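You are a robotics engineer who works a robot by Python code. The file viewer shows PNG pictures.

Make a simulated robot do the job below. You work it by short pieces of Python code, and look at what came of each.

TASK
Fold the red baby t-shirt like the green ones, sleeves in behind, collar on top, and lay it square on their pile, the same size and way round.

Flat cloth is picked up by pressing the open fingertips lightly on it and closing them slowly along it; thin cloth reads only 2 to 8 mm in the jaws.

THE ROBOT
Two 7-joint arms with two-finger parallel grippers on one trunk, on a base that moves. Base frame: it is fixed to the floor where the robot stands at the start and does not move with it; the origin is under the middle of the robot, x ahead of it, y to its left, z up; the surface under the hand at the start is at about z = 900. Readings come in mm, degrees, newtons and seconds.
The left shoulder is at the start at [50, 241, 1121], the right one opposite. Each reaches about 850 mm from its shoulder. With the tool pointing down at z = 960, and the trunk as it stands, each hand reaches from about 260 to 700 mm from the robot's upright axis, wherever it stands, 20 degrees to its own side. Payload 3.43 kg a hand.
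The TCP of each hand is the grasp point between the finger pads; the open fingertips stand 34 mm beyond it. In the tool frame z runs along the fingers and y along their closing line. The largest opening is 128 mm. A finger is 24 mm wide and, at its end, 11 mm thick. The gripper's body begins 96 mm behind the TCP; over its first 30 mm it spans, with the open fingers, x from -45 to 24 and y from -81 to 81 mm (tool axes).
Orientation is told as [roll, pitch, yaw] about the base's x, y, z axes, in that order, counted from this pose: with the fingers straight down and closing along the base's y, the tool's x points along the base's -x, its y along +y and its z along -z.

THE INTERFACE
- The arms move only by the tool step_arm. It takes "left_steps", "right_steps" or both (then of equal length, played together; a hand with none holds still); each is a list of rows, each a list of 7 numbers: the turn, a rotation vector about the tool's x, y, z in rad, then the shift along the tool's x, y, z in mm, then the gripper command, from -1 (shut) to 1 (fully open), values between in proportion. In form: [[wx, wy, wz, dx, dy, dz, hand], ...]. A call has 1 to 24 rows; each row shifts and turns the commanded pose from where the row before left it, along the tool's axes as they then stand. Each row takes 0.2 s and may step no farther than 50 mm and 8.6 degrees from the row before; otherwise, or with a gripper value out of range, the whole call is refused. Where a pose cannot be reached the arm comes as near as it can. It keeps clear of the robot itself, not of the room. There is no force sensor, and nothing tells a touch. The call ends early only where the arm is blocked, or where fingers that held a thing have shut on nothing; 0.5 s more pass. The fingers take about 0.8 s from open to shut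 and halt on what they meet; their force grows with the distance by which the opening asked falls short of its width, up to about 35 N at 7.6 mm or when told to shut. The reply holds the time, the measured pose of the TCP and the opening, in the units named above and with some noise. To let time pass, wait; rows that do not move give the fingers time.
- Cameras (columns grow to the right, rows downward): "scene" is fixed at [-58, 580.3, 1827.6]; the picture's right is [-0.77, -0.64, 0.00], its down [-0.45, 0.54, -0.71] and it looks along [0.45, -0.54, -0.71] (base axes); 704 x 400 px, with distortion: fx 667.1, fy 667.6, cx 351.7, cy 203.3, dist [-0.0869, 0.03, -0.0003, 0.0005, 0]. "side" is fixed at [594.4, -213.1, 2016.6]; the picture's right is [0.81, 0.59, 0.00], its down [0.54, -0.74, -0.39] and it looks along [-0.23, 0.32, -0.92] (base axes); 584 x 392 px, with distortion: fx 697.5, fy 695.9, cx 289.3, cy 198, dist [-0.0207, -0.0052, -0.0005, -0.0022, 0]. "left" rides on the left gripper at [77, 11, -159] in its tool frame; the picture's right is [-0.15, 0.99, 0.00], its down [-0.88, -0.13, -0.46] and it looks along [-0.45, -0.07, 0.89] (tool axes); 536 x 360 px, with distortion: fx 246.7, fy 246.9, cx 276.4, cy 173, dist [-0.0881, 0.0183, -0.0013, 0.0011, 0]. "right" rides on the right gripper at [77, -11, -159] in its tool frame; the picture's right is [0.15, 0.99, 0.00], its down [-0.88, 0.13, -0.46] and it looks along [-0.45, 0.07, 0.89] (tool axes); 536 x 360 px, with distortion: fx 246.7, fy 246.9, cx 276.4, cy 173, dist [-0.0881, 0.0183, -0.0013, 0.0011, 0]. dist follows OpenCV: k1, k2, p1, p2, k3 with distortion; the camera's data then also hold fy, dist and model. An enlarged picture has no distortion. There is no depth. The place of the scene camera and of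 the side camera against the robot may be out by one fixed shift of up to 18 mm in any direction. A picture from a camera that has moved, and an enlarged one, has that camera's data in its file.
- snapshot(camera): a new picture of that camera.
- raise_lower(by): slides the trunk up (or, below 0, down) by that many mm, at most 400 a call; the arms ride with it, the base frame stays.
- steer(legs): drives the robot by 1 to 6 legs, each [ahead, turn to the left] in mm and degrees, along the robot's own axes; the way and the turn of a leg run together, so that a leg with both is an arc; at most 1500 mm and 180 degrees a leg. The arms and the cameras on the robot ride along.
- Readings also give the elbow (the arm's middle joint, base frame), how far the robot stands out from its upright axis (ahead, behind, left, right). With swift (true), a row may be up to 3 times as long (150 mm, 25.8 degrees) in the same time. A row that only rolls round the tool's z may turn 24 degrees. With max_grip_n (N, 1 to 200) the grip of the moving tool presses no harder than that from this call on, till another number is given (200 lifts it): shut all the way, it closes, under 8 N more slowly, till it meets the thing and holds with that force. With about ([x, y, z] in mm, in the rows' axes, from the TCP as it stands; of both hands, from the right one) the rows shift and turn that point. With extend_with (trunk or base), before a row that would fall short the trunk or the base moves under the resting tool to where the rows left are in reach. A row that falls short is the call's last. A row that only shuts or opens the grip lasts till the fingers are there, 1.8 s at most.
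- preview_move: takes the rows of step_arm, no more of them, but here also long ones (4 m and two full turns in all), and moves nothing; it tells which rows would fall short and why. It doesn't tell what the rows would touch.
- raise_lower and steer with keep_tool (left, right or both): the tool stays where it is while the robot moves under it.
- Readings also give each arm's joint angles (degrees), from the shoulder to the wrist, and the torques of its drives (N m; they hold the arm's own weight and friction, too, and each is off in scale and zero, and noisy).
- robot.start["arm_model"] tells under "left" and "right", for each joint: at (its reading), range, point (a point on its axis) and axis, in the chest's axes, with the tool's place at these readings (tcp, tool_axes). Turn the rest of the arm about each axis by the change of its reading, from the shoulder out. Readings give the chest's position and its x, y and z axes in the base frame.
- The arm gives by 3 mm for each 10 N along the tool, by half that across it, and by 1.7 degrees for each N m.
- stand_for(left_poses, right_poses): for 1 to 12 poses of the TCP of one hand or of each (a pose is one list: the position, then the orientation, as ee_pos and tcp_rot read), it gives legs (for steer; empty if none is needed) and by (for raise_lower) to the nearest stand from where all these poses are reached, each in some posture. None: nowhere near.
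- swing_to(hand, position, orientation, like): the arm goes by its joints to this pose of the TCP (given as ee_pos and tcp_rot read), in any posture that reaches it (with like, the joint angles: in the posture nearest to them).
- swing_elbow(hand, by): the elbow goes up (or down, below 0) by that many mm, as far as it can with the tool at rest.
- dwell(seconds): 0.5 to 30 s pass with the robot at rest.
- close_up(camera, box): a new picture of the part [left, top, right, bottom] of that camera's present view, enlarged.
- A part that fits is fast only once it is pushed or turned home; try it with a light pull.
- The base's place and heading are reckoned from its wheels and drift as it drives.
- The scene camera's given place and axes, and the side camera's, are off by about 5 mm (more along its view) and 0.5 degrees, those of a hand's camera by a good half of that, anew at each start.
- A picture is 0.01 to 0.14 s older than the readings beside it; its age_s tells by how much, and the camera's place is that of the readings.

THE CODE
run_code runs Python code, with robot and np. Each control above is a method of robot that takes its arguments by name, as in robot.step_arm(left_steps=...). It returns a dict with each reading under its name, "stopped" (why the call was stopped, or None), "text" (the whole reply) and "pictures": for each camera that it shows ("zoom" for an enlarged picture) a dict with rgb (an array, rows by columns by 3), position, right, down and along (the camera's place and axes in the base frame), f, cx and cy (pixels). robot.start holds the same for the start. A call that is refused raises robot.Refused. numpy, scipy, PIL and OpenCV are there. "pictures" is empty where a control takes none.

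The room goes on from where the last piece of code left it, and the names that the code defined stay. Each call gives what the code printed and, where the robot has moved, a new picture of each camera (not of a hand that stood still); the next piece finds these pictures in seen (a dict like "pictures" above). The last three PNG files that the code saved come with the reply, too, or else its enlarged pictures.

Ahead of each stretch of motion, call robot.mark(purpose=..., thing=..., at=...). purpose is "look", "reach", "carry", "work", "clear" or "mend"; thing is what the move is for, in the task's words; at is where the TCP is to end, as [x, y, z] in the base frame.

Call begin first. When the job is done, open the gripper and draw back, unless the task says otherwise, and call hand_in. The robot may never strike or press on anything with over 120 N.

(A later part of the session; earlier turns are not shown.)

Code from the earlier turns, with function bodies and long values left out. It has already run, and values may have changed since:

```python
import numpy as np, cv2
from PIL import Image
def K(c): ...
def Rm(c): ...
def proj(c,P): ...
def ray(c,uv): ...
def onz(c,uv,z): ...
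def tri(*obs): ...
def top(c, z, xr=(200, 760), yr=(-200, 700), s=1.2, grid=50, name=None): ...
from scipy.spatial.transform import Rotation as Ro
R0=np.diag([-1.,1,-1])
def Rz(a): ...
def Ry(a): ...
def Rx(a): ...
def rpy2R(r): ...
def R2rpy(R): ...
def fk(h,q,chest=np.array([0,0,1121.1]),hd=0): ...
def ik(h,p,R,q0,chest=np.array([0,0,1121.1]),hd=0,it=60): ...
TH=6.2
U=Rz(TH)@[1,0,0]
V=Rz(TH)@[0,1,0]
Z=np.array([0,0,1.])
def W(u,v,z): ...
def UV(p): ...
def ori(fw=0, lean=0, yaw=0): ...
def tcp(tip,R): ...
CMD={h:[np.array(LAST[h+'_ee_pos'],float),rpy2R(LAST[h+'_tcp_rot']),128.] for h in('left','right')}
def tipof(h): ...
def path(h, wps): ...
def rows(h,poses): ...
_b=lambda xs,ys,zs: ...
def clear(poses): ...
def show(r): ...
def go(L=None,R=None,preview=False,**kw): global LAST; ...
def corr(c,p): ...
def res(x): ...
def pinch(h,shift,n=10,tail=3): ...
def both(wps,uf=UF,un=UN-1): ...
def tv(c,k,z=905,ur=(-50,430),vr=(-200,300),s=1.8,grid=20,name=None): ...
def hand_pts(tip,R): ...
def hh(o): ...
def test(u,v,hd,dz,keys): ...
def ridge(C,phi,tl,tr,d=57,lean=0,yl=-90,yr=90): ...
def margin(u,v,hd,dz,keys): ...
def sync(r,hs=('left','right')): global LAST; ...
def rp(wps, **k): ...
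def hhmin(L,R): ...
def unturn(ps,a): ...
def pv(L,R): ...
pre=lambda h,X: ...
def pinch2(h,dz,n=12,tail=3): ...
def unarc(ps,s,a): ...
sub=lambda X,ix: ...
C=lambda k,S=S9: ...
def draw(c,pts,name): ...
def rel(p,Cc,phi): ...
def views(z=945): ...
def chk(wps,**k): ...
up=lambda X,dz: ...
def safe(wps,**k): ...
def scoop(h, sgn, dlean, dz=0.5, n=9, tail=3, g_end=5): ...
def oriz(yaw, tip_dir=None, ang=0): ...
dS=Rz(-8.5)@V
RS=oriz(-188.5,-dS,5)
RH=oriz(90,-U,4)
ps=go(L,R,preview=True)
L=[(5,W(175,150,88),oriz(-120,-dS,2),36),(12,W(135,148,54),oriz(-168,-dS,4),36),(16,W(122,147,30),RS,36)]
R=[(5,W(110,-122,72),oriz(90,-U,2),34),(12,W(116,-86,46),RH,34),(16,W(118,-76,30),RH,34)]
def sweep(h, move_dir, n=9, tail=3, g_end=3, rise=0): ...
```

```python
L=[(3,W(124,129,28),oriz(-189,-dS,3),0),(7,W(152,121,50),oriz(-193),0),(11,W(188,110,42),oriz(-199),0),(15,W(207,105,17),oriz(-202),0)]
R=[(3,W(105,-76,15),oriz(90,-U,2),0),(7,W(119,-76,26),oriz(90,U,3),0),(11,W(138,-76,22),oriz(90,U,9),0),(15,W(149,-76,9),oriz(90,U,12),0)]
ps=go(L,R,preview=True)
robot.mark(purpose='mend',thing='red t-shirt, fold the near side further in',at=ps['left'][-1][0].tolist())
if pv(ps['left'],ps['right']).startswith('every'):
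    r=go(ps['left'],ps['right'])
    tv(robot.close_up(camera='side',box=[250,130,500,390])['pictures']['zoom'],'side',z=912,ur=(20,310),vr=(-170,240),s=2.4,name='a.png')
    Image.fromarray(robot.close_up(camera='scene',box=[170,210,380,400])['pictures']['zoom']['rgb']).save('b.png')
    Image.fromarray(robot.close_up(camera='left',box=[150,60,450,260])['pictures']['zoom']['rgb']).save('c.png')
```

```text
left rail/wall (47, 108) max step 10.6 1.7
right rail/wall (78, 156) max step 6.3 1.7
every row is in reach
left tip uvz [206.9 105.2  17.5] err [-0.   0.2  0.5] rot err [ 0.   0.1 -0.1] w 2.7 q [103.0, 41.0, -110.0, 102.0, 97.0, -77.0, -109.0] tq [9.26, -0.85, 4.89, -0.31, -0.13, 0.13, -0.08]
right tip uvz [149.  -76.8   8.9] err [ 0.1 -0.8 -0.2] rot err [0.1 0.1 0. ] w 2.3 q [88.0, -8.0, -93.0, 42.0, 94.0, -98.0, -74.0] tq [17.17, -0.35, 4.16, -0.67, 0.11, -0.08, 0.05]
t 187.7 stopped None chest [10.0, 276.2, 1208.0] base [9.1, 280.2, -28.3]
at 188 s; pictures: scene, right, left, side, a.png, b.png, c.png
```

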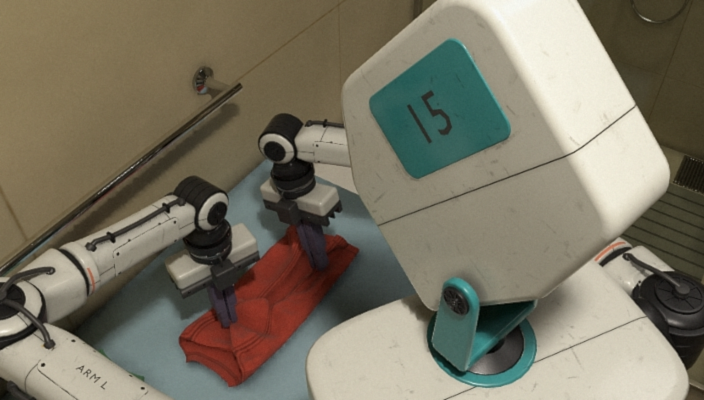

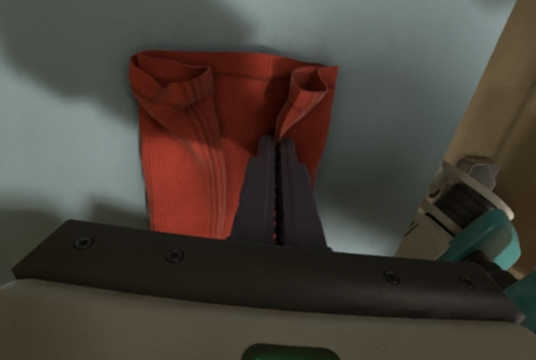

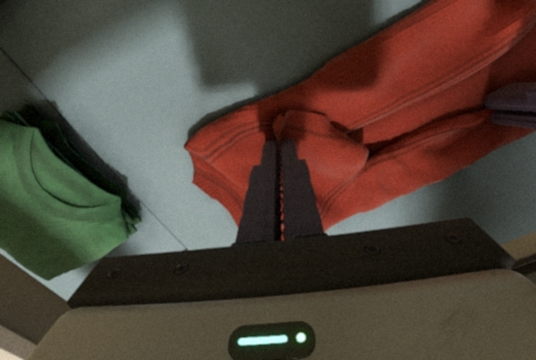

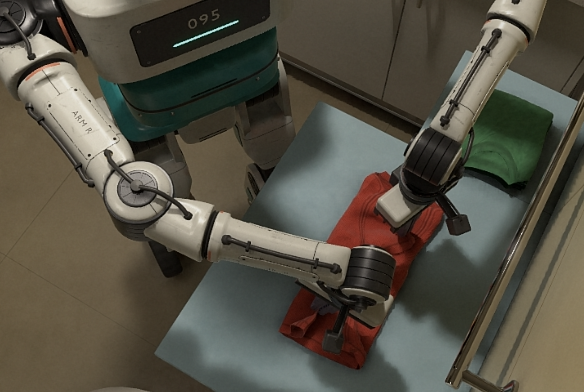

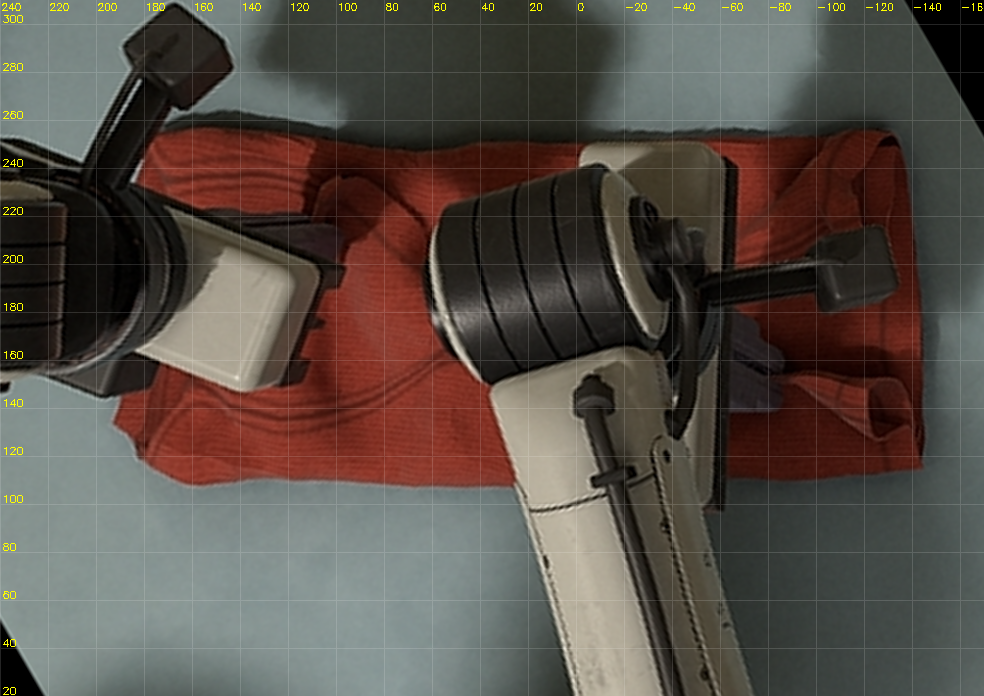

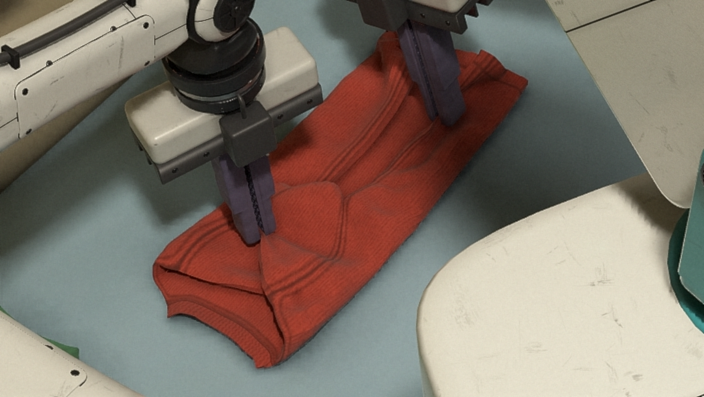

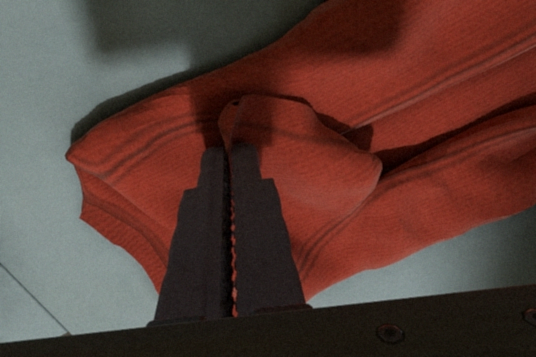

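```python
def letgo(h,move_dir,g=26,extra=7,up=1):
    p,R,_=CMD[h];d=np.array(move_dir,float);G=[12,20,g,g,g];S=[0,3,8,(g-3)/2+extra*.5,(g-3)/2+extra]
    return [[p+d*s+up*Z*i/4,R,gg] for i,(s,gg) in enumerate(zip(S,G))]
def chain(h,first,wps):
    s=list(CMD[h]);CMD[h]=list(first[-1]);o=first+path(h,wps);CMD[h]=s;return o
dS2=Rz(-22)@V
o=ridge((182,-122,48),-90,12,23,d=50,lean=0)
Lq=chain('left',letgo('left',dS2),[(3,W(214,118,50),oriz(-201),34),(9,W(232,30,75),oriz(-192,-U,6),42),(15,W(235,-90,66),oriz(-183,-U,11),44),(19,*o['left'],44)])
Rq=chain('right',letgo('right',U),[(3,W(160,-80,42),oriz(84,U,7),34),(9,W(140,-108,62),oriz(46,-U,8),42),(15,W(134,-121,56),oriz(8,-U,20),44),(19,*o['right'],44)])
print(pv(Lq,Rq),clear(Lq),hhmin(Lq,Rq),[np.degrees(np.linalg.norm(np.array(rows(h,X))[:,:3],axis=1)).max().round(1) for h,X in(('left',Lq),('right',Rq))])
for ln in(0,-3,-6):
    Lx,Rx_=rp([(0,(182,-122,48),-90,12,23,44,0),(1,(182,-128,2),-90,12,23,44,ln)],d=50)
    print(ln,pv(sub(Lq,[4,7,13,19,23])+Lx,sub(Rq,[4,7,13,19,23])+Rx_)[:200])
```

```text
every row is in reach (28, 101) 30 [np.float64(2.2), np.float64(7.9)]
0 every row is in reach
-3 every row is in reach
-6 every row is in reach
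at 188 s; pictures: scene, side
```

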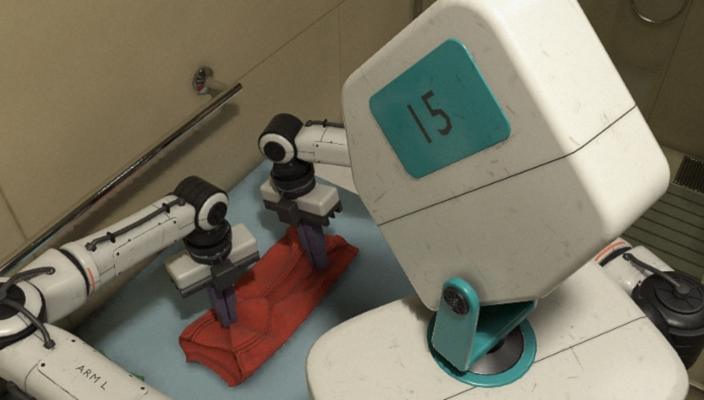

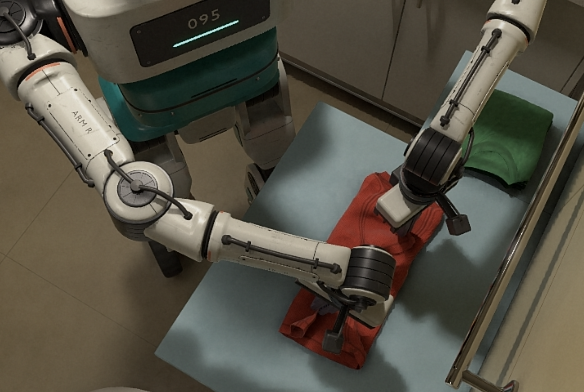

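```python
robot.mark(purpose='mend',thing='red t-shirt, let go of the side and reach for the hem corners',at=Lq[-1][0].tolist())
r=go(Lq[:9],Rq[:9])
tv(robot.close_up(camera='side',box=[250,130,500,390])['pictures']['zoom'],'side',z=912,ur=(20,310),vr=(-170,240),s=2.4,name='a.png')
Image.fromarray(robot.close_up(camera='scene',box=[170,210,380,400])['pictures']['zoom']['rgb']).save('b.png')
Image.fromarray(robot.close_up(camera='left',box=[150,60,450,260])['pictures']['zoom']['rgb']).save('c.png')
```

```text
left tip uvz [214.6 112.6  57.1] err [-0.7  0.3  0.9] rot err [ 0.1 -0.1  0.1] w 34.4 q [107.0, 43.0, -109.0, 103.0, 101.0, -81.0, -109.0] tq [9.1, -2.55, 5.05, -0.74, -0.14, 0.13, -0.04]
right tip uvz [157.1 -84.1  48.2] err [ 0.2 -0.9  1. ] rot err [-0.1 -0.4  0.2] w 34.4 q [92.0, 0.0, -92.0, 56.0, 95.0, -94.0, -58.0] tq [16.58, -0.24, 5.31, -1.51, 0.11, -0.03, -0.05]
t 194.9 stopped None chest [10.0, 276.4, 1207.5] base [9.1, 280.2, -28.3]
at 195 s; pictures: scene, right, left, side, a.png, b.png, c.png
```

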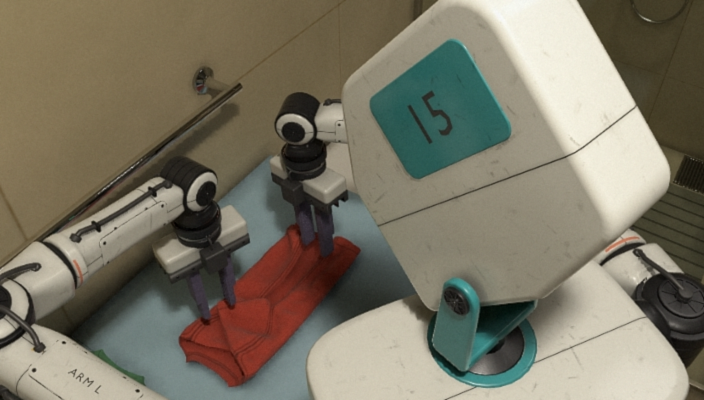

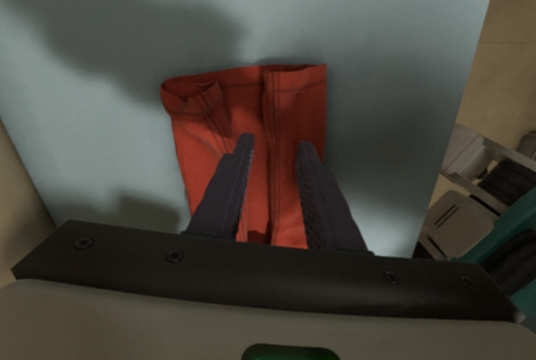

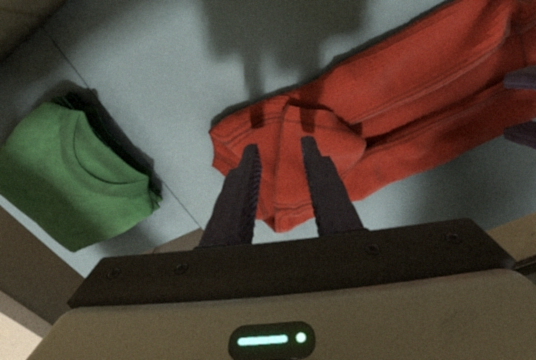

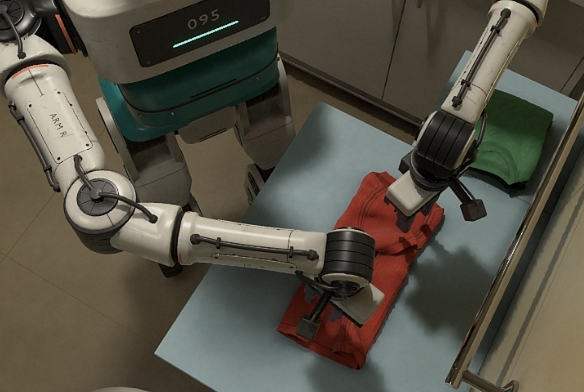

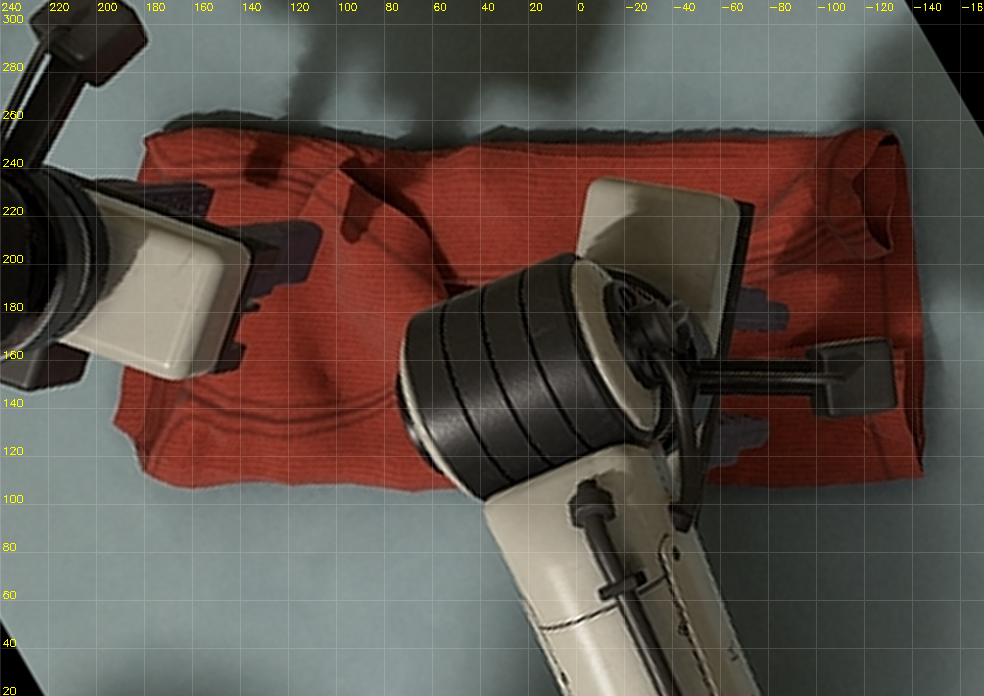

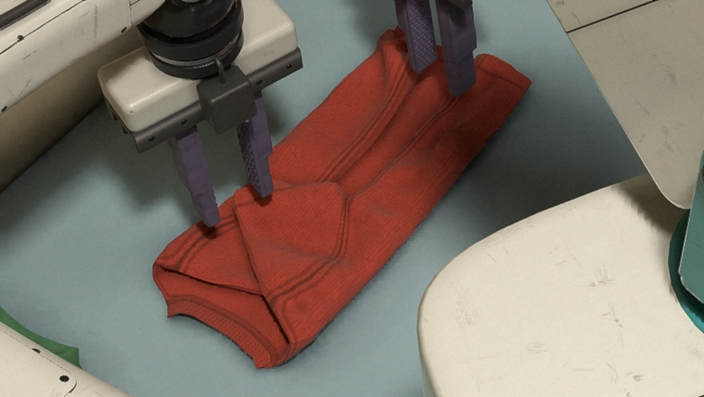

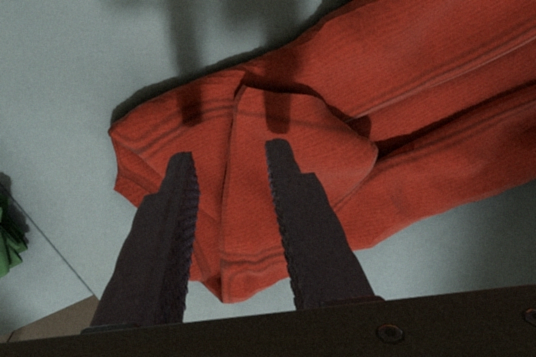

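```python
r=go(Lq[9:],Rq[9:])
tv(robot.close_up(camera='left',box=[130,50,400,230])['pictures']['zoom'],'left',z=910,ur=(80,290),vr=(-180,0),s=3.6,name='a.png')
tv(robot.close_up(camera='right',box=[160,50,430,230])['pictures']['zoom'],'right',z=908,ur=(80,290),vr=(-180,0),s=3.6,name='b.png')
tv(robot.close_up(camera='side',box=[250,130,500,390])['pictures']['zoom'],'side',z=912,ur=(20,310),vr=(-170,240),s=2.4,name='c.png');
```

```text
left tip uvz [ 234.9 -121.4   48.7] err [0.8 0.8 0.5] rot err [-0.1  0.1 -0.2] w 43.4 q [98.0, -4.0, -107.0, 48.0, 96.0, -82.0, -95.0] tq [11.55, -0.53, 3.45, -1.27, -0.29, 0.19, -0.11]
right tip uvz [ 136.2 -122.    49.2] err [0.2 0.  0.4] rot err [ 0.  -0.1 -0. ] w 42.5 q [89.0, 29.0, -91.0, 101.0, 74.0, -71.0, 40.0] tq [14.52, 0.39, 6.82, -0.51, -0.27, 0.53, -0.01]
t 198.3 stopped None chest [10.0, 276.4, 1209.4] base [9.1, 280.3, -28.3]
at 198 s; pictures: scene, right, left, side, a.png, b.png, c.png
```

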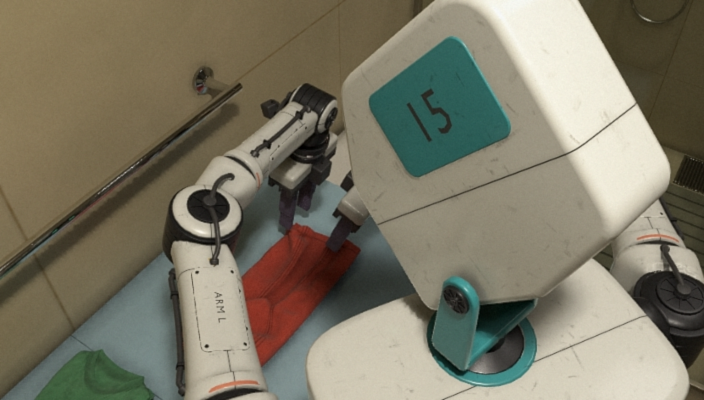

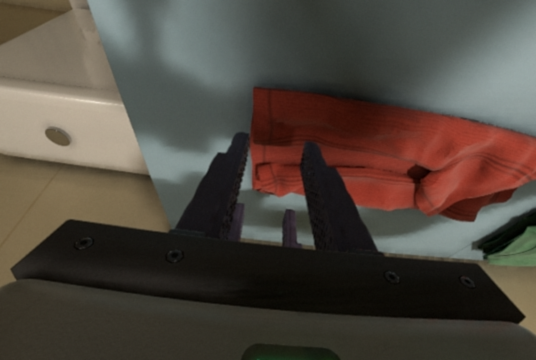

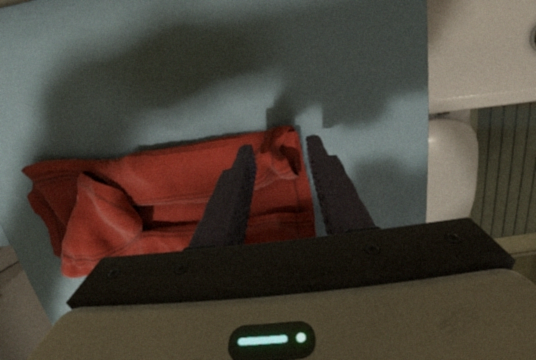

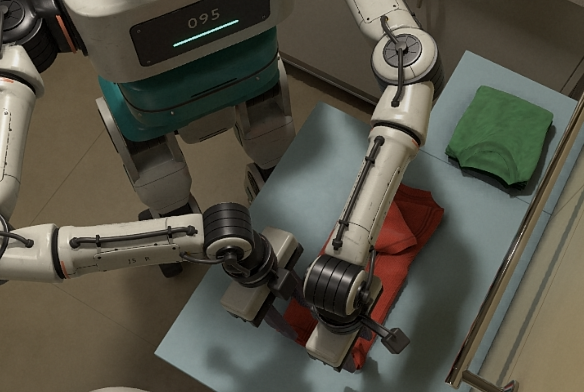

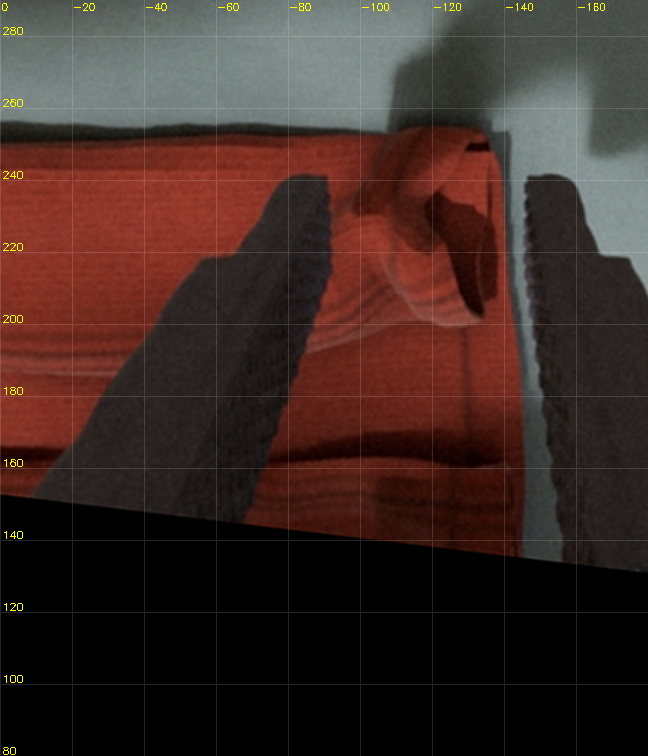

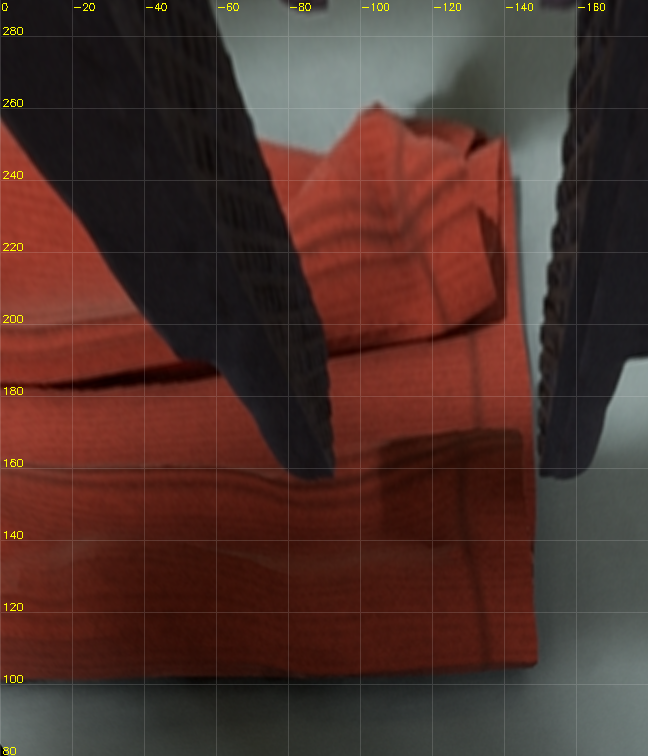

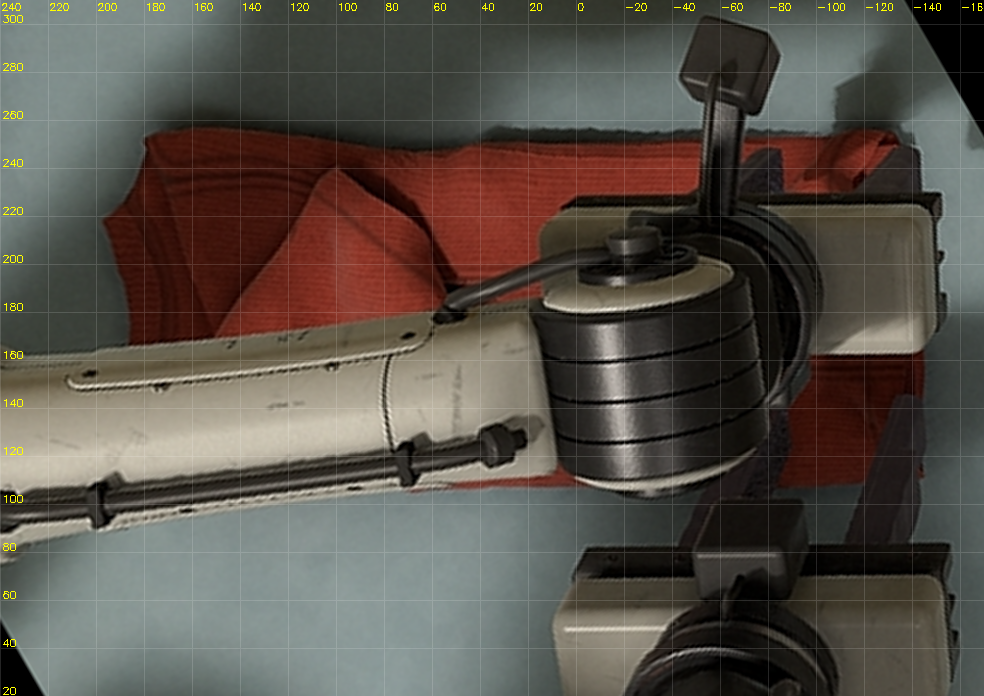

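```python
PHh=-87
def one(h,C,ln,tl=12,tr=23,phi=PHh,d=51): return ridge(C,phi,tl,tr,d=d,lean=ln)[h]
L=[(3,*one('left',(180,-110,26),-3),44),(6,*one('left',(180,-108,7),-4),44),(9,*one('left',(180,-122,5.5),-4),44),(12,*one('left',(180,-134,4.5),-5),44),(14,*one('left',(180,-134.5,1.2),-5),44)]
R=[(3,*one('right',(180,-133,20),-4),44),(6,*one('right',(180,-135,2.6),-5),44),(14,*one('right',(180,-135,2.6),-5),44)]
ps=go(L,R,preview=True);print(hhmin(ps['left'],ps['right']))
robot.mark(purpose='mend',thing='red t-shirt, take the hem corners',at=ps['left'][-1][0].tolist())
if pv(ps['left'],ps['right']).startswith('every'):
    r=go(ps['left'],ps['right'])
    _=robot.close_up(camera='left',box=[190,80,370,200]);_=robot.close_up(camera='right',box=[190,80,370,200])
```

```text
left rail/wall (58, 125) max step 9.6 1.9
right rail/wall (244, 276) max step 13.0 2.3
every row is in reach
35
left tip uvz [ 233.3 -131.6    5.4] err [0.2 0.4 4. ] rot err [-0.3 -0.1 -0.1] w 43.0 q [90.0, -17.0, -111.0, 23.0, 97.0, -84.0, -103.0] tq [9.64, -0.81, 1.48, -1.01, -0.02, 0.37, -0.05]
right tip uvz [ 133.4 -138.1    5.1] err [ 0.4 -0.4  1.7] rot err [-0.1 -0.  -0. ] w 42.5 q [84.0, 33.0, -92.0, 97.0, 78.0, -63.0, 30.0] tq [13.12, 0.39, 5.24, 0.42, 0.29, 0.29, 0.05]
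t 201.4 stopped None chest [9.3, 277.0, 1207.8] base [9.1, 280.2, -28.3]
at 201 s; pictures: scene, right, left, side, 293_zoom.png, 294_zoom.png
```

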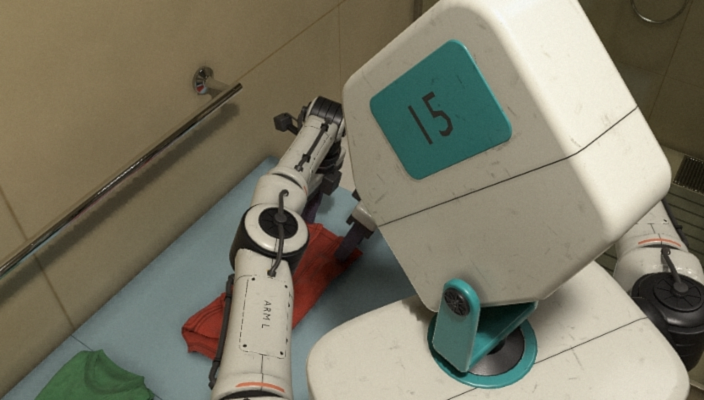

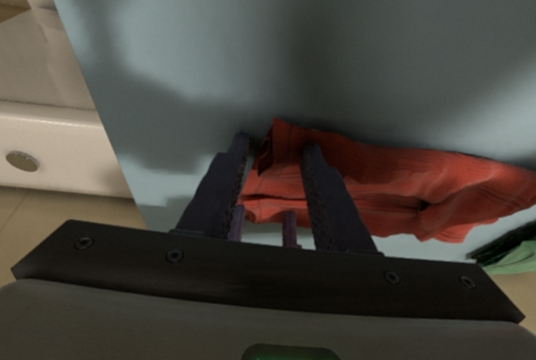

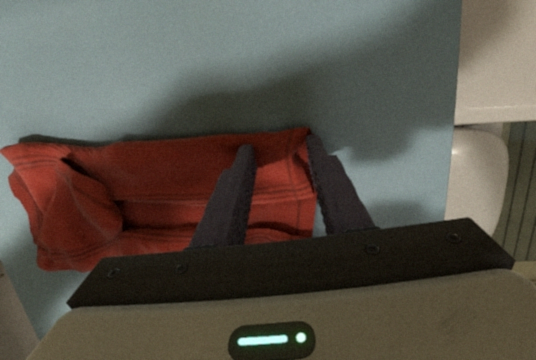

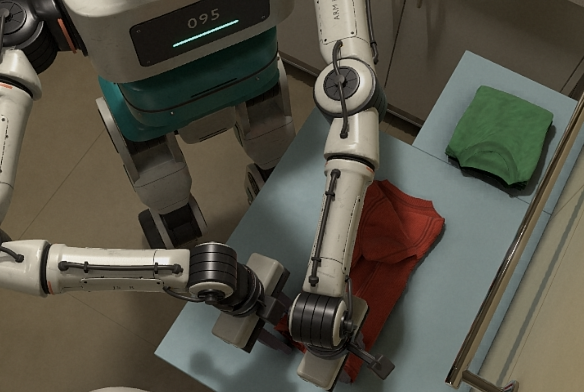

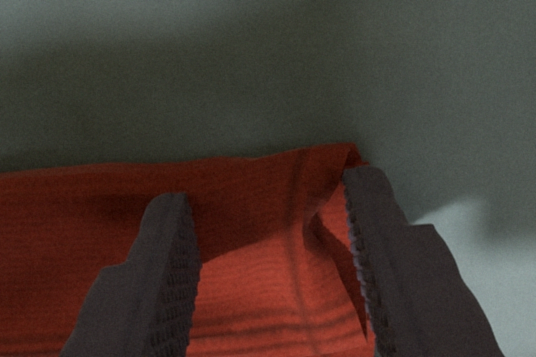

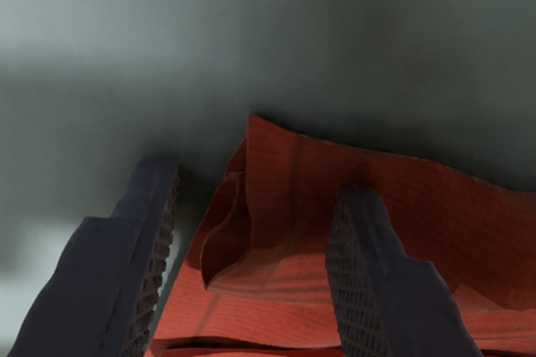

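```python
CMD['left'][2]=CMD['right'][2]=43.
Lc,Rc=scoop('left',-1,0,dz=-1.5,n=10),scoop('right',-1,3,dz=0.3,n=10);t=pv(Lc,Rc);print(t)
if t.startswith('every'):
    r=go(Lc,Rc)
    tv(robot.close_up(camera='side',box=[250,130,500,390])['pictures']['zoom'],'side',z=912,ur=(20,310),vr=(-170,240),s=2.4,name='a.png')
    Image.fromarray(robot.close_up(camera='left',box=[190,80,370,200])['pictures']['zoom']['rgb']).save('b.png');Image.fromarray(robot.close_up(camera='right',box=[190,80,370,200])['pictures']['zoom']['rgb']).save('c.png')
```

```text
every row is in reach
left tip uvz [ 231.9 -112.6    5.8] err [-0.2  0.2  1.2] rot err [ 0.  -0.1 -0.1] w 3.8 q [93.0, -9.0, -110.0, 39.0, 96.0, -83.0, -95.0] tq [11.09, -0.5, 2.37, -1.52, -0.32, -0.07, -0.1]
right tip uvz [ 131.7 -118.6    5.7] err [-0.4  0.1  1. ] rot err [-0.1 -0.3 -0.1] w 4.7 q [83.0, 33.0, -91.0, 99.0, 78.0, -62.0, 32.0] tq [12.54, -0.2, 5.77, 0.04, 0.27, 0.3, -0.01]
t 204.1 stopped None chest [9.8, 276.4, 1207.6] base [9.1, 280.2, -28.3]
at 204 s; pictures: scene, right, left, side, a.png, b.png, c.png
```

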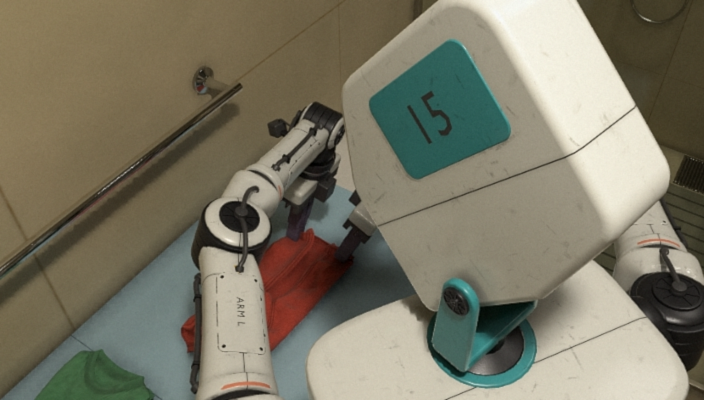

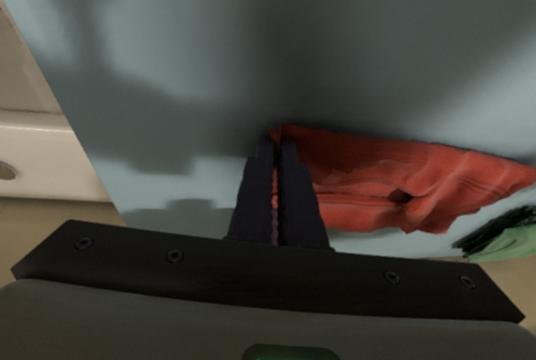

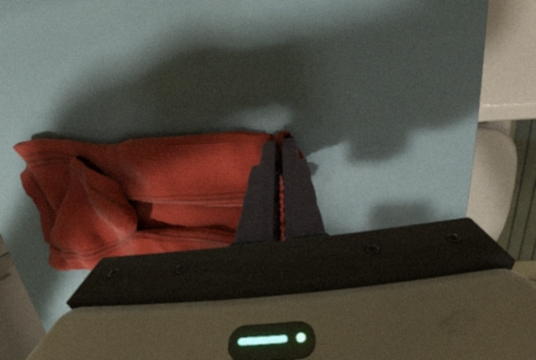

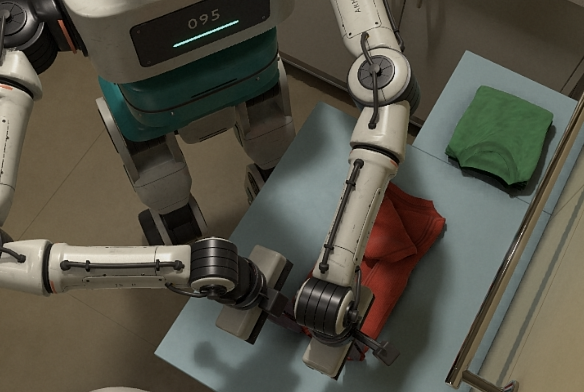

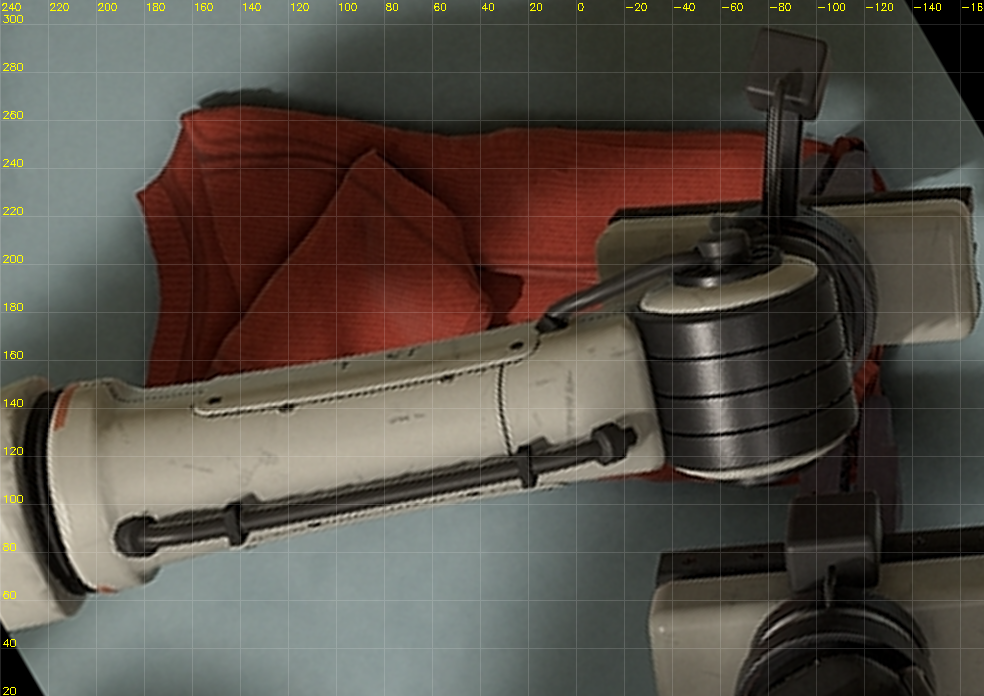

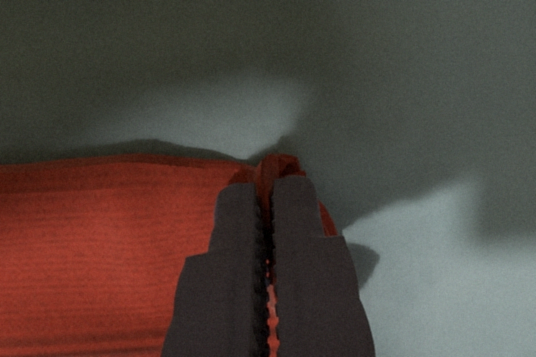

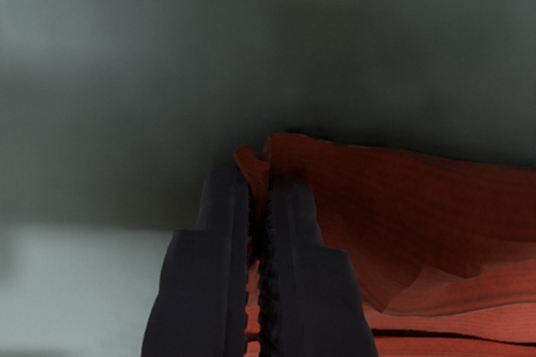

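```python
robot.mark(purpose='work',thing='red t-shirt, fold the hem half over the sleeves',at=tcp(*ridge((188,132,28),-99,9,20,d=51)['left']).tolist())
r=safe([(0,(179,-116,5),-86.5,12,23,0,-6.5),(3,(180,-108,28),-87,12,23,0,-5),(7,(181,-70,85),-89,11,22,0,-1),(12,(184,5,118),-93,10,21,0,2),(17,(187,80,98),-97,9,20,0,3),(21,(188,120,54),-99,9,20,0,3),(24,(188,132,29),-99,9,20,0,3)],d=51)
tv(robot.close_up(camera='side',box=[280,130,500,330])['pictures']['zoom'],'side',z=918,ur=(60,310),vr=(-40,230),s=3,name='a.png')
Image.fromarray(robot.close_up(camera='right',box=[60,40,380,250])['pictures']['zoom']['rgb']).save('b.png')
Image.fromarray(robot.close_up(camera='left',box=[180,50,480,250])['pictures']['zoom']['rgb']).save('c.png')
```

```text
(32, 105) 35 every row is in reach
left tip uvz [239.5 124.3  29.5] err [-0.5  0.4  0.3] rot err [ 0.1 -0.   0. ] w 3.6 q [106.0, 48.0, -112.0, 110.0, 88.0, -74.0, -93.0] tq [8.74, -2.06, 5.17, -0.5, -0.2, 0.01, -0.14]
right tip uvz [141.2 139.8  29.4] err [ 0.2  0.5 -0.2] rot err [-0.2  0.1  0. ] w 4.0 q [93.0, -15.0, -97.0, 88.0, 73.0, -82.0, 80.0] tq [11.96, 0.46, 6.37, -1.42, -0.22, 0.2, 0.0]
t 209.5 stopped None chest [10.1, 276.4, 1207.1] base [9.1, 280.2, -28.3]
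at 210 s; pictures: scene, right, left, side, a.png, b.png, c.png
```

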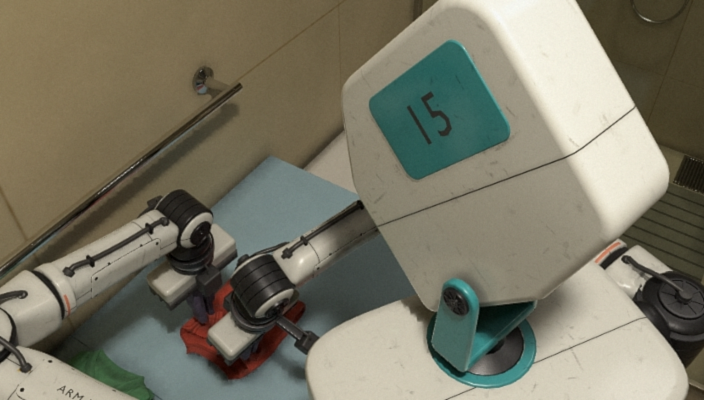

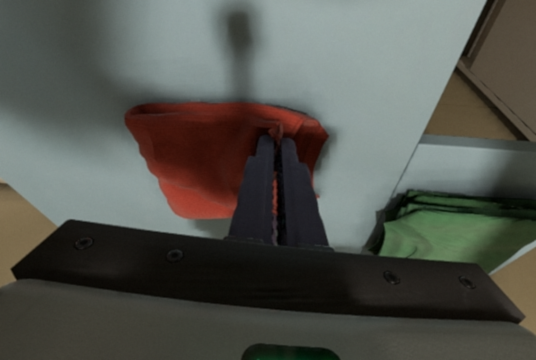

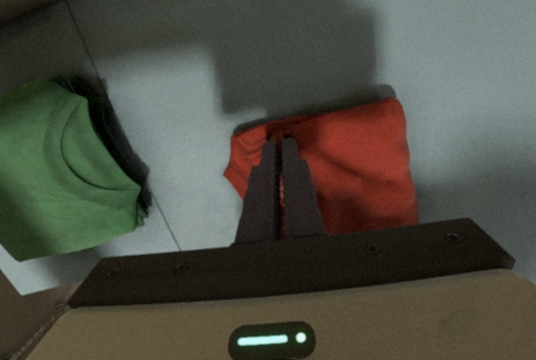

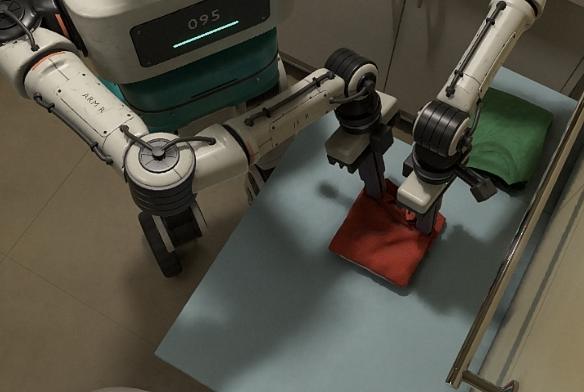

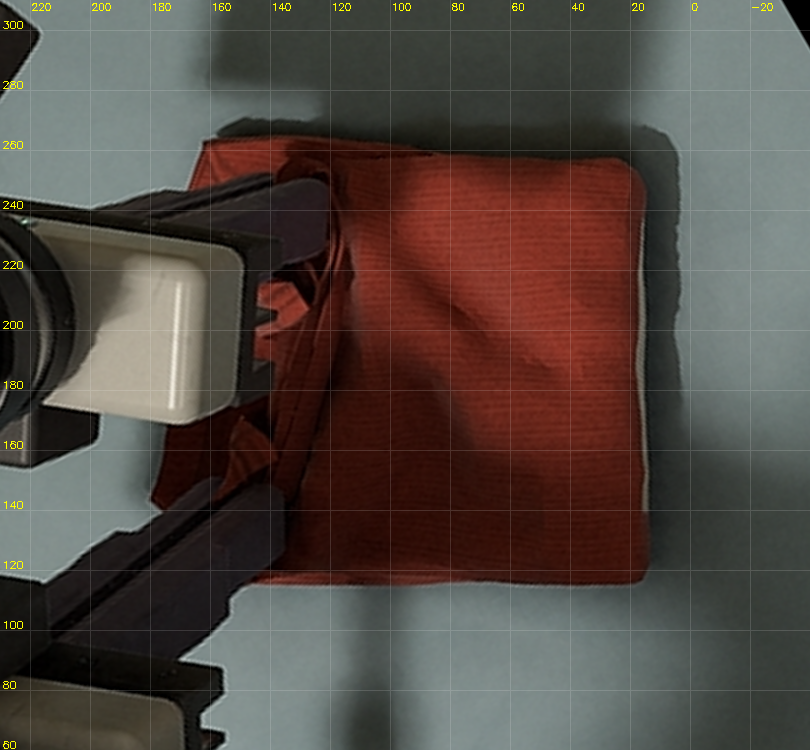

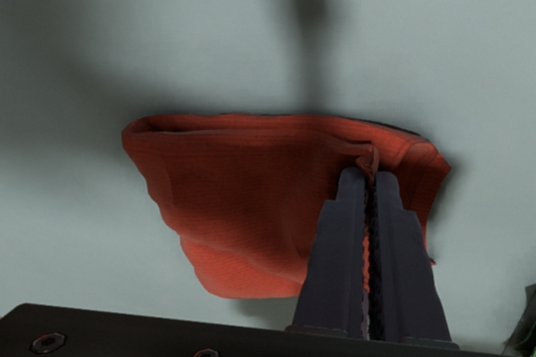

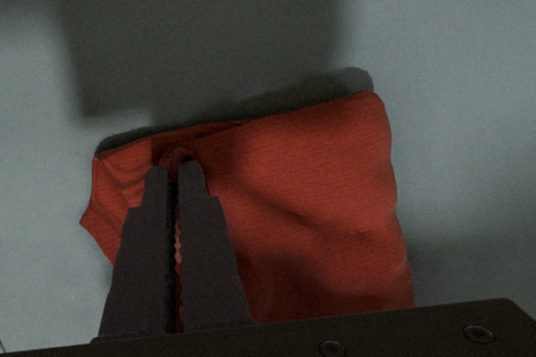

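```python
_=robot.close_up(camera='side',box=[355,175,455,245]);_=robot.close_up(camera='left',box=[225,105,345,185]);_=robot.close_up(camera='scene',box=[170,290,290,390])
```

```text
at 211 s; pictures: 308_zoom.png, 309_zoom.png, 310_zoom.png
```

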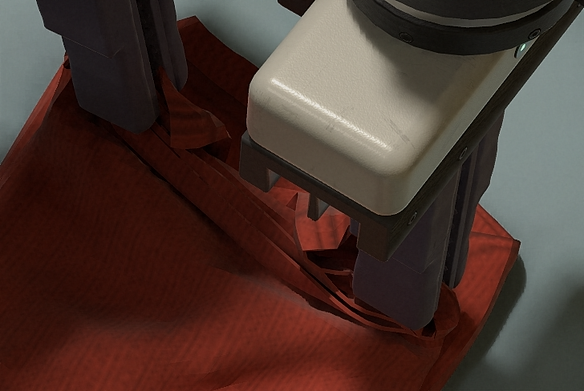

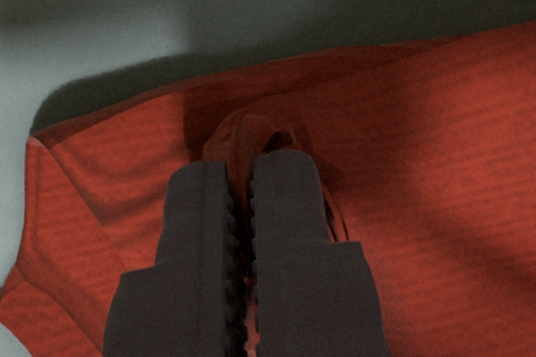

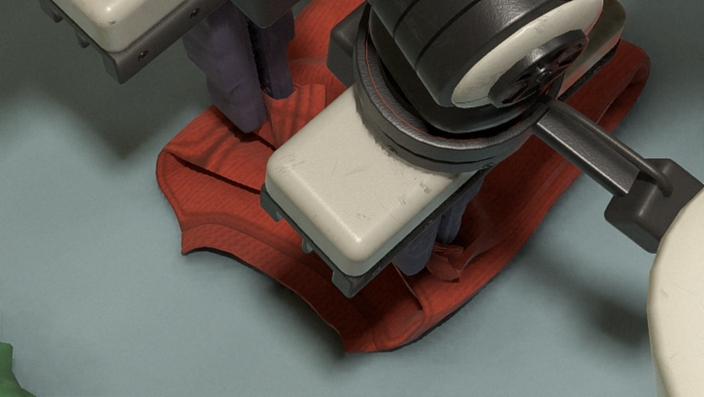

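```python
robot.mark(purpose='clear',thing='red t-shirt, hem',at=tcp(*ridge((190,185,60),-92,7,18,d=54)['left']).tolist())
r=safe([(0,(188,132,29),-99,9,20,0,3),(1,(188,133,30),-99,9,20,16,3),(2,(188,138,32),-99,9,20,30,2),(3,(188,146,34),-98,9,20,42,1),(4,(188,156,34),-97,9,20,50,0),(7,(189,178,33),-94,8,19,52,-3),(10,(190,186,62),-92,7,18,56,-3)],d=51)
tv(robot.close_up(camera='side',box=[280,130,500,330])['pictures']['zoom'],'side',z=918,ur=(60,310),vr=(-40,230),s=3,name='a.png')
Image.fromarray(robot.close_up(camera='right',box=[60,40,380,250])['pictures']['zoom']['rgb']).save('b.png')
Image.fromarray(robot.close_up(camera='left',box=[220,50,500,240])['pictures']['zoom']['rgb']).save('c.png')
```

```text
(29, 100) 36 every row is in reach
left tip uvz [242.4 184.1  62.6] err [ 0.1 -0.2  0.5] rot err [ 0.2 -0.1 -0. ] w 56.0 q [112.0, 53.0, -113.0, 112.0, 93.0, -84.0, -92.0] tq [7.79, -3.55, 4.76, -0.62, -0.16, -0.05, -0.05]
right tip uvz [142.3 187.7  62.4] err [ 0.1  0.3 -0.1] rot err [-0.2 -0.  -0.1] w 56.2 q [93.0, -17.0, -90.0, 85.0, 77.0, -81.0, 72.0] tq [11.91, 0.43, 6.41, -1.34, -0.3, 0.35, 0.06]
t 213.5 stopped None chest [10.2, 276.3, 1207.2] base [9.1, 280.2, -28.3]
at 213 s; pictures: scene, right, left, side, a.png, b.png, c.png
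```

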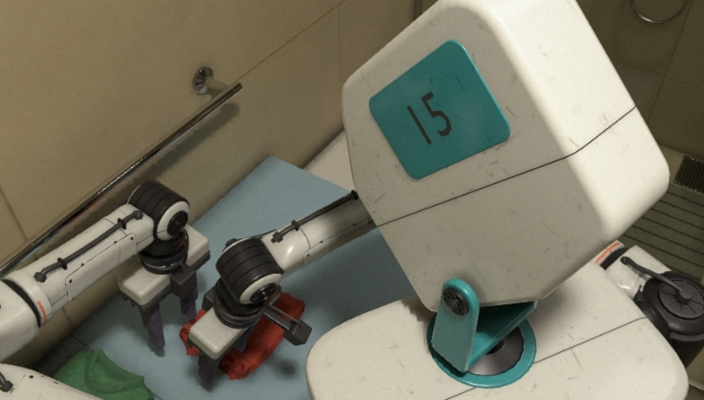

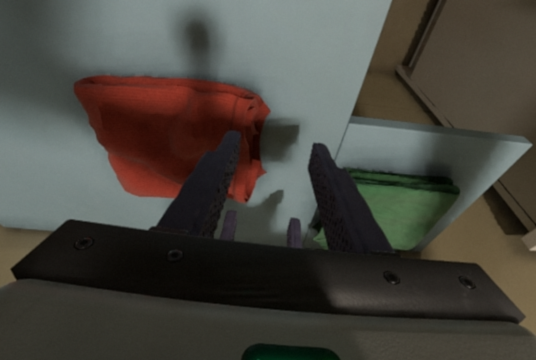

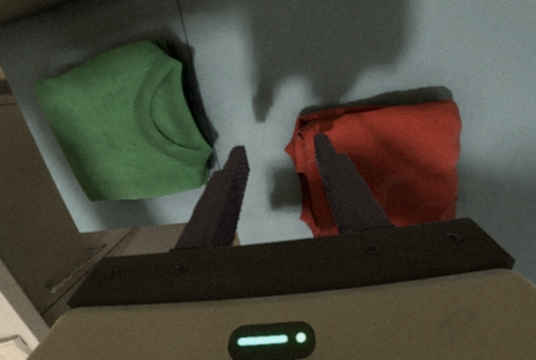

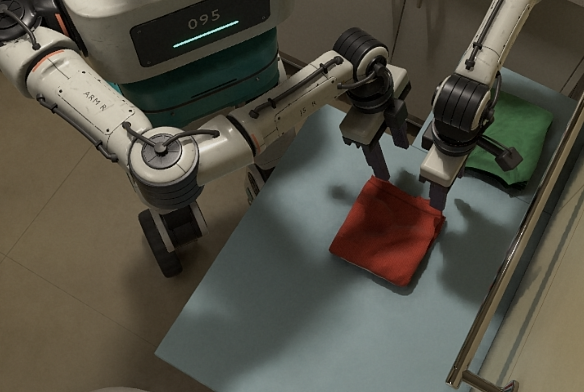

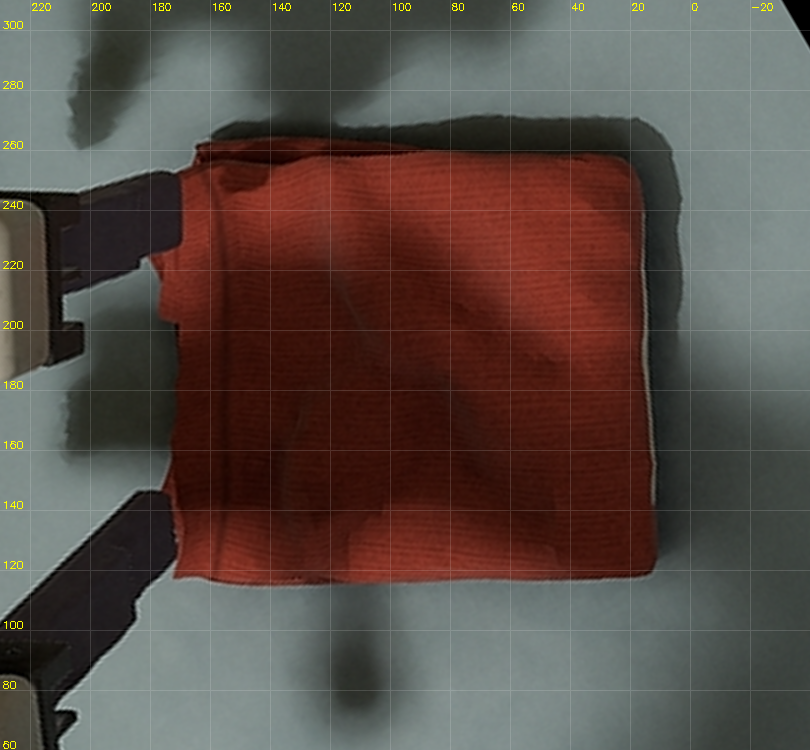

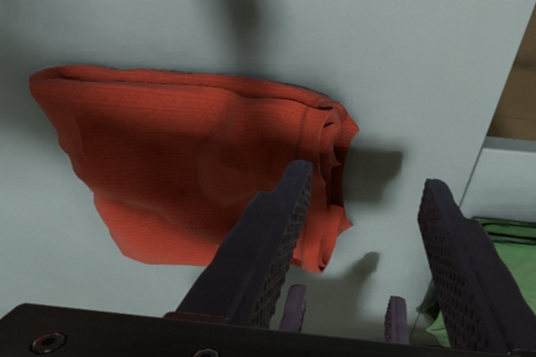

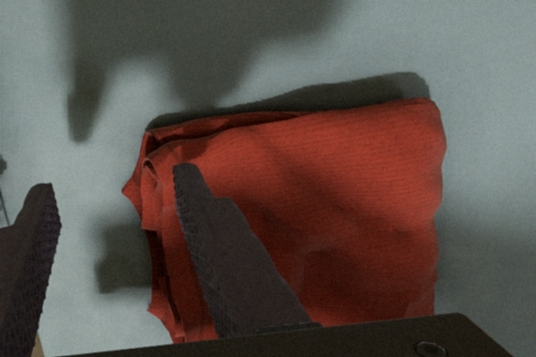

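```python
S13=dict(seen)
BC=np.array([9.6,278,0.])
PG=-89.5;PF=-87.5
SEQ=[(0,(190,186,62),-92,7,18,56,-3),(1,(190,165,55),PG,13,23,58,5),(2,(190,162,4),PG,13,23,58,7),(3,(190,138,7),PG,13,23,0,12),(4,(190,130,70),PG,13,23,0,6),(5,(195,150,150),PG,13,23,0,4),(6,(230,280,190),PF,16,26,0,-3),(7,(272,444,182),PF,19,29,0,-12),(8,(276,410,146),PF,21,31,0,-12),(9,(279,372,118),PF,27,37,0,-10),(10,(281,335,80),PF,32,42,0,-8),(11,(282,314,50),PF,32,42,0,-5),(12,(282,268,52),PF,32,42,0,-2),(13,(240,240,130),PF,30,40,0,0)]
Lx,Rx_=rp(SEQ,d=54);print(clear(Lx),hhmin(Lx,Rx_))
for a in(30,36,42,48): print(a,pv(unturn(Lx,a),unturn(Rx_,a))[:700].replace('with extend_with the robot looks for a place from which the rows are in reach',''))
```

```text
(21, 54) 22
30 right hand would fall short: row 7, 8 (row 7: the arm would meet the robot's body; short by 52.0 mm and 3.0 degrees; another posture of the arm reaches the last pose; )
36 right hand would fall short: row 7 (row 7: the arm would meet the robot's body; short by 5.0 mm and 0.0 degrees; another posture of the arm reaches the last pose; )
42 every row is in reach
48 left hand would fall short: row 4, 5 (row 4: the arm would meet the robot's body; short by 11.0 mm and 1.0 degrees; another posture of the arm reaches the last pose; )
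at 213 s; pictures: scene, side
```

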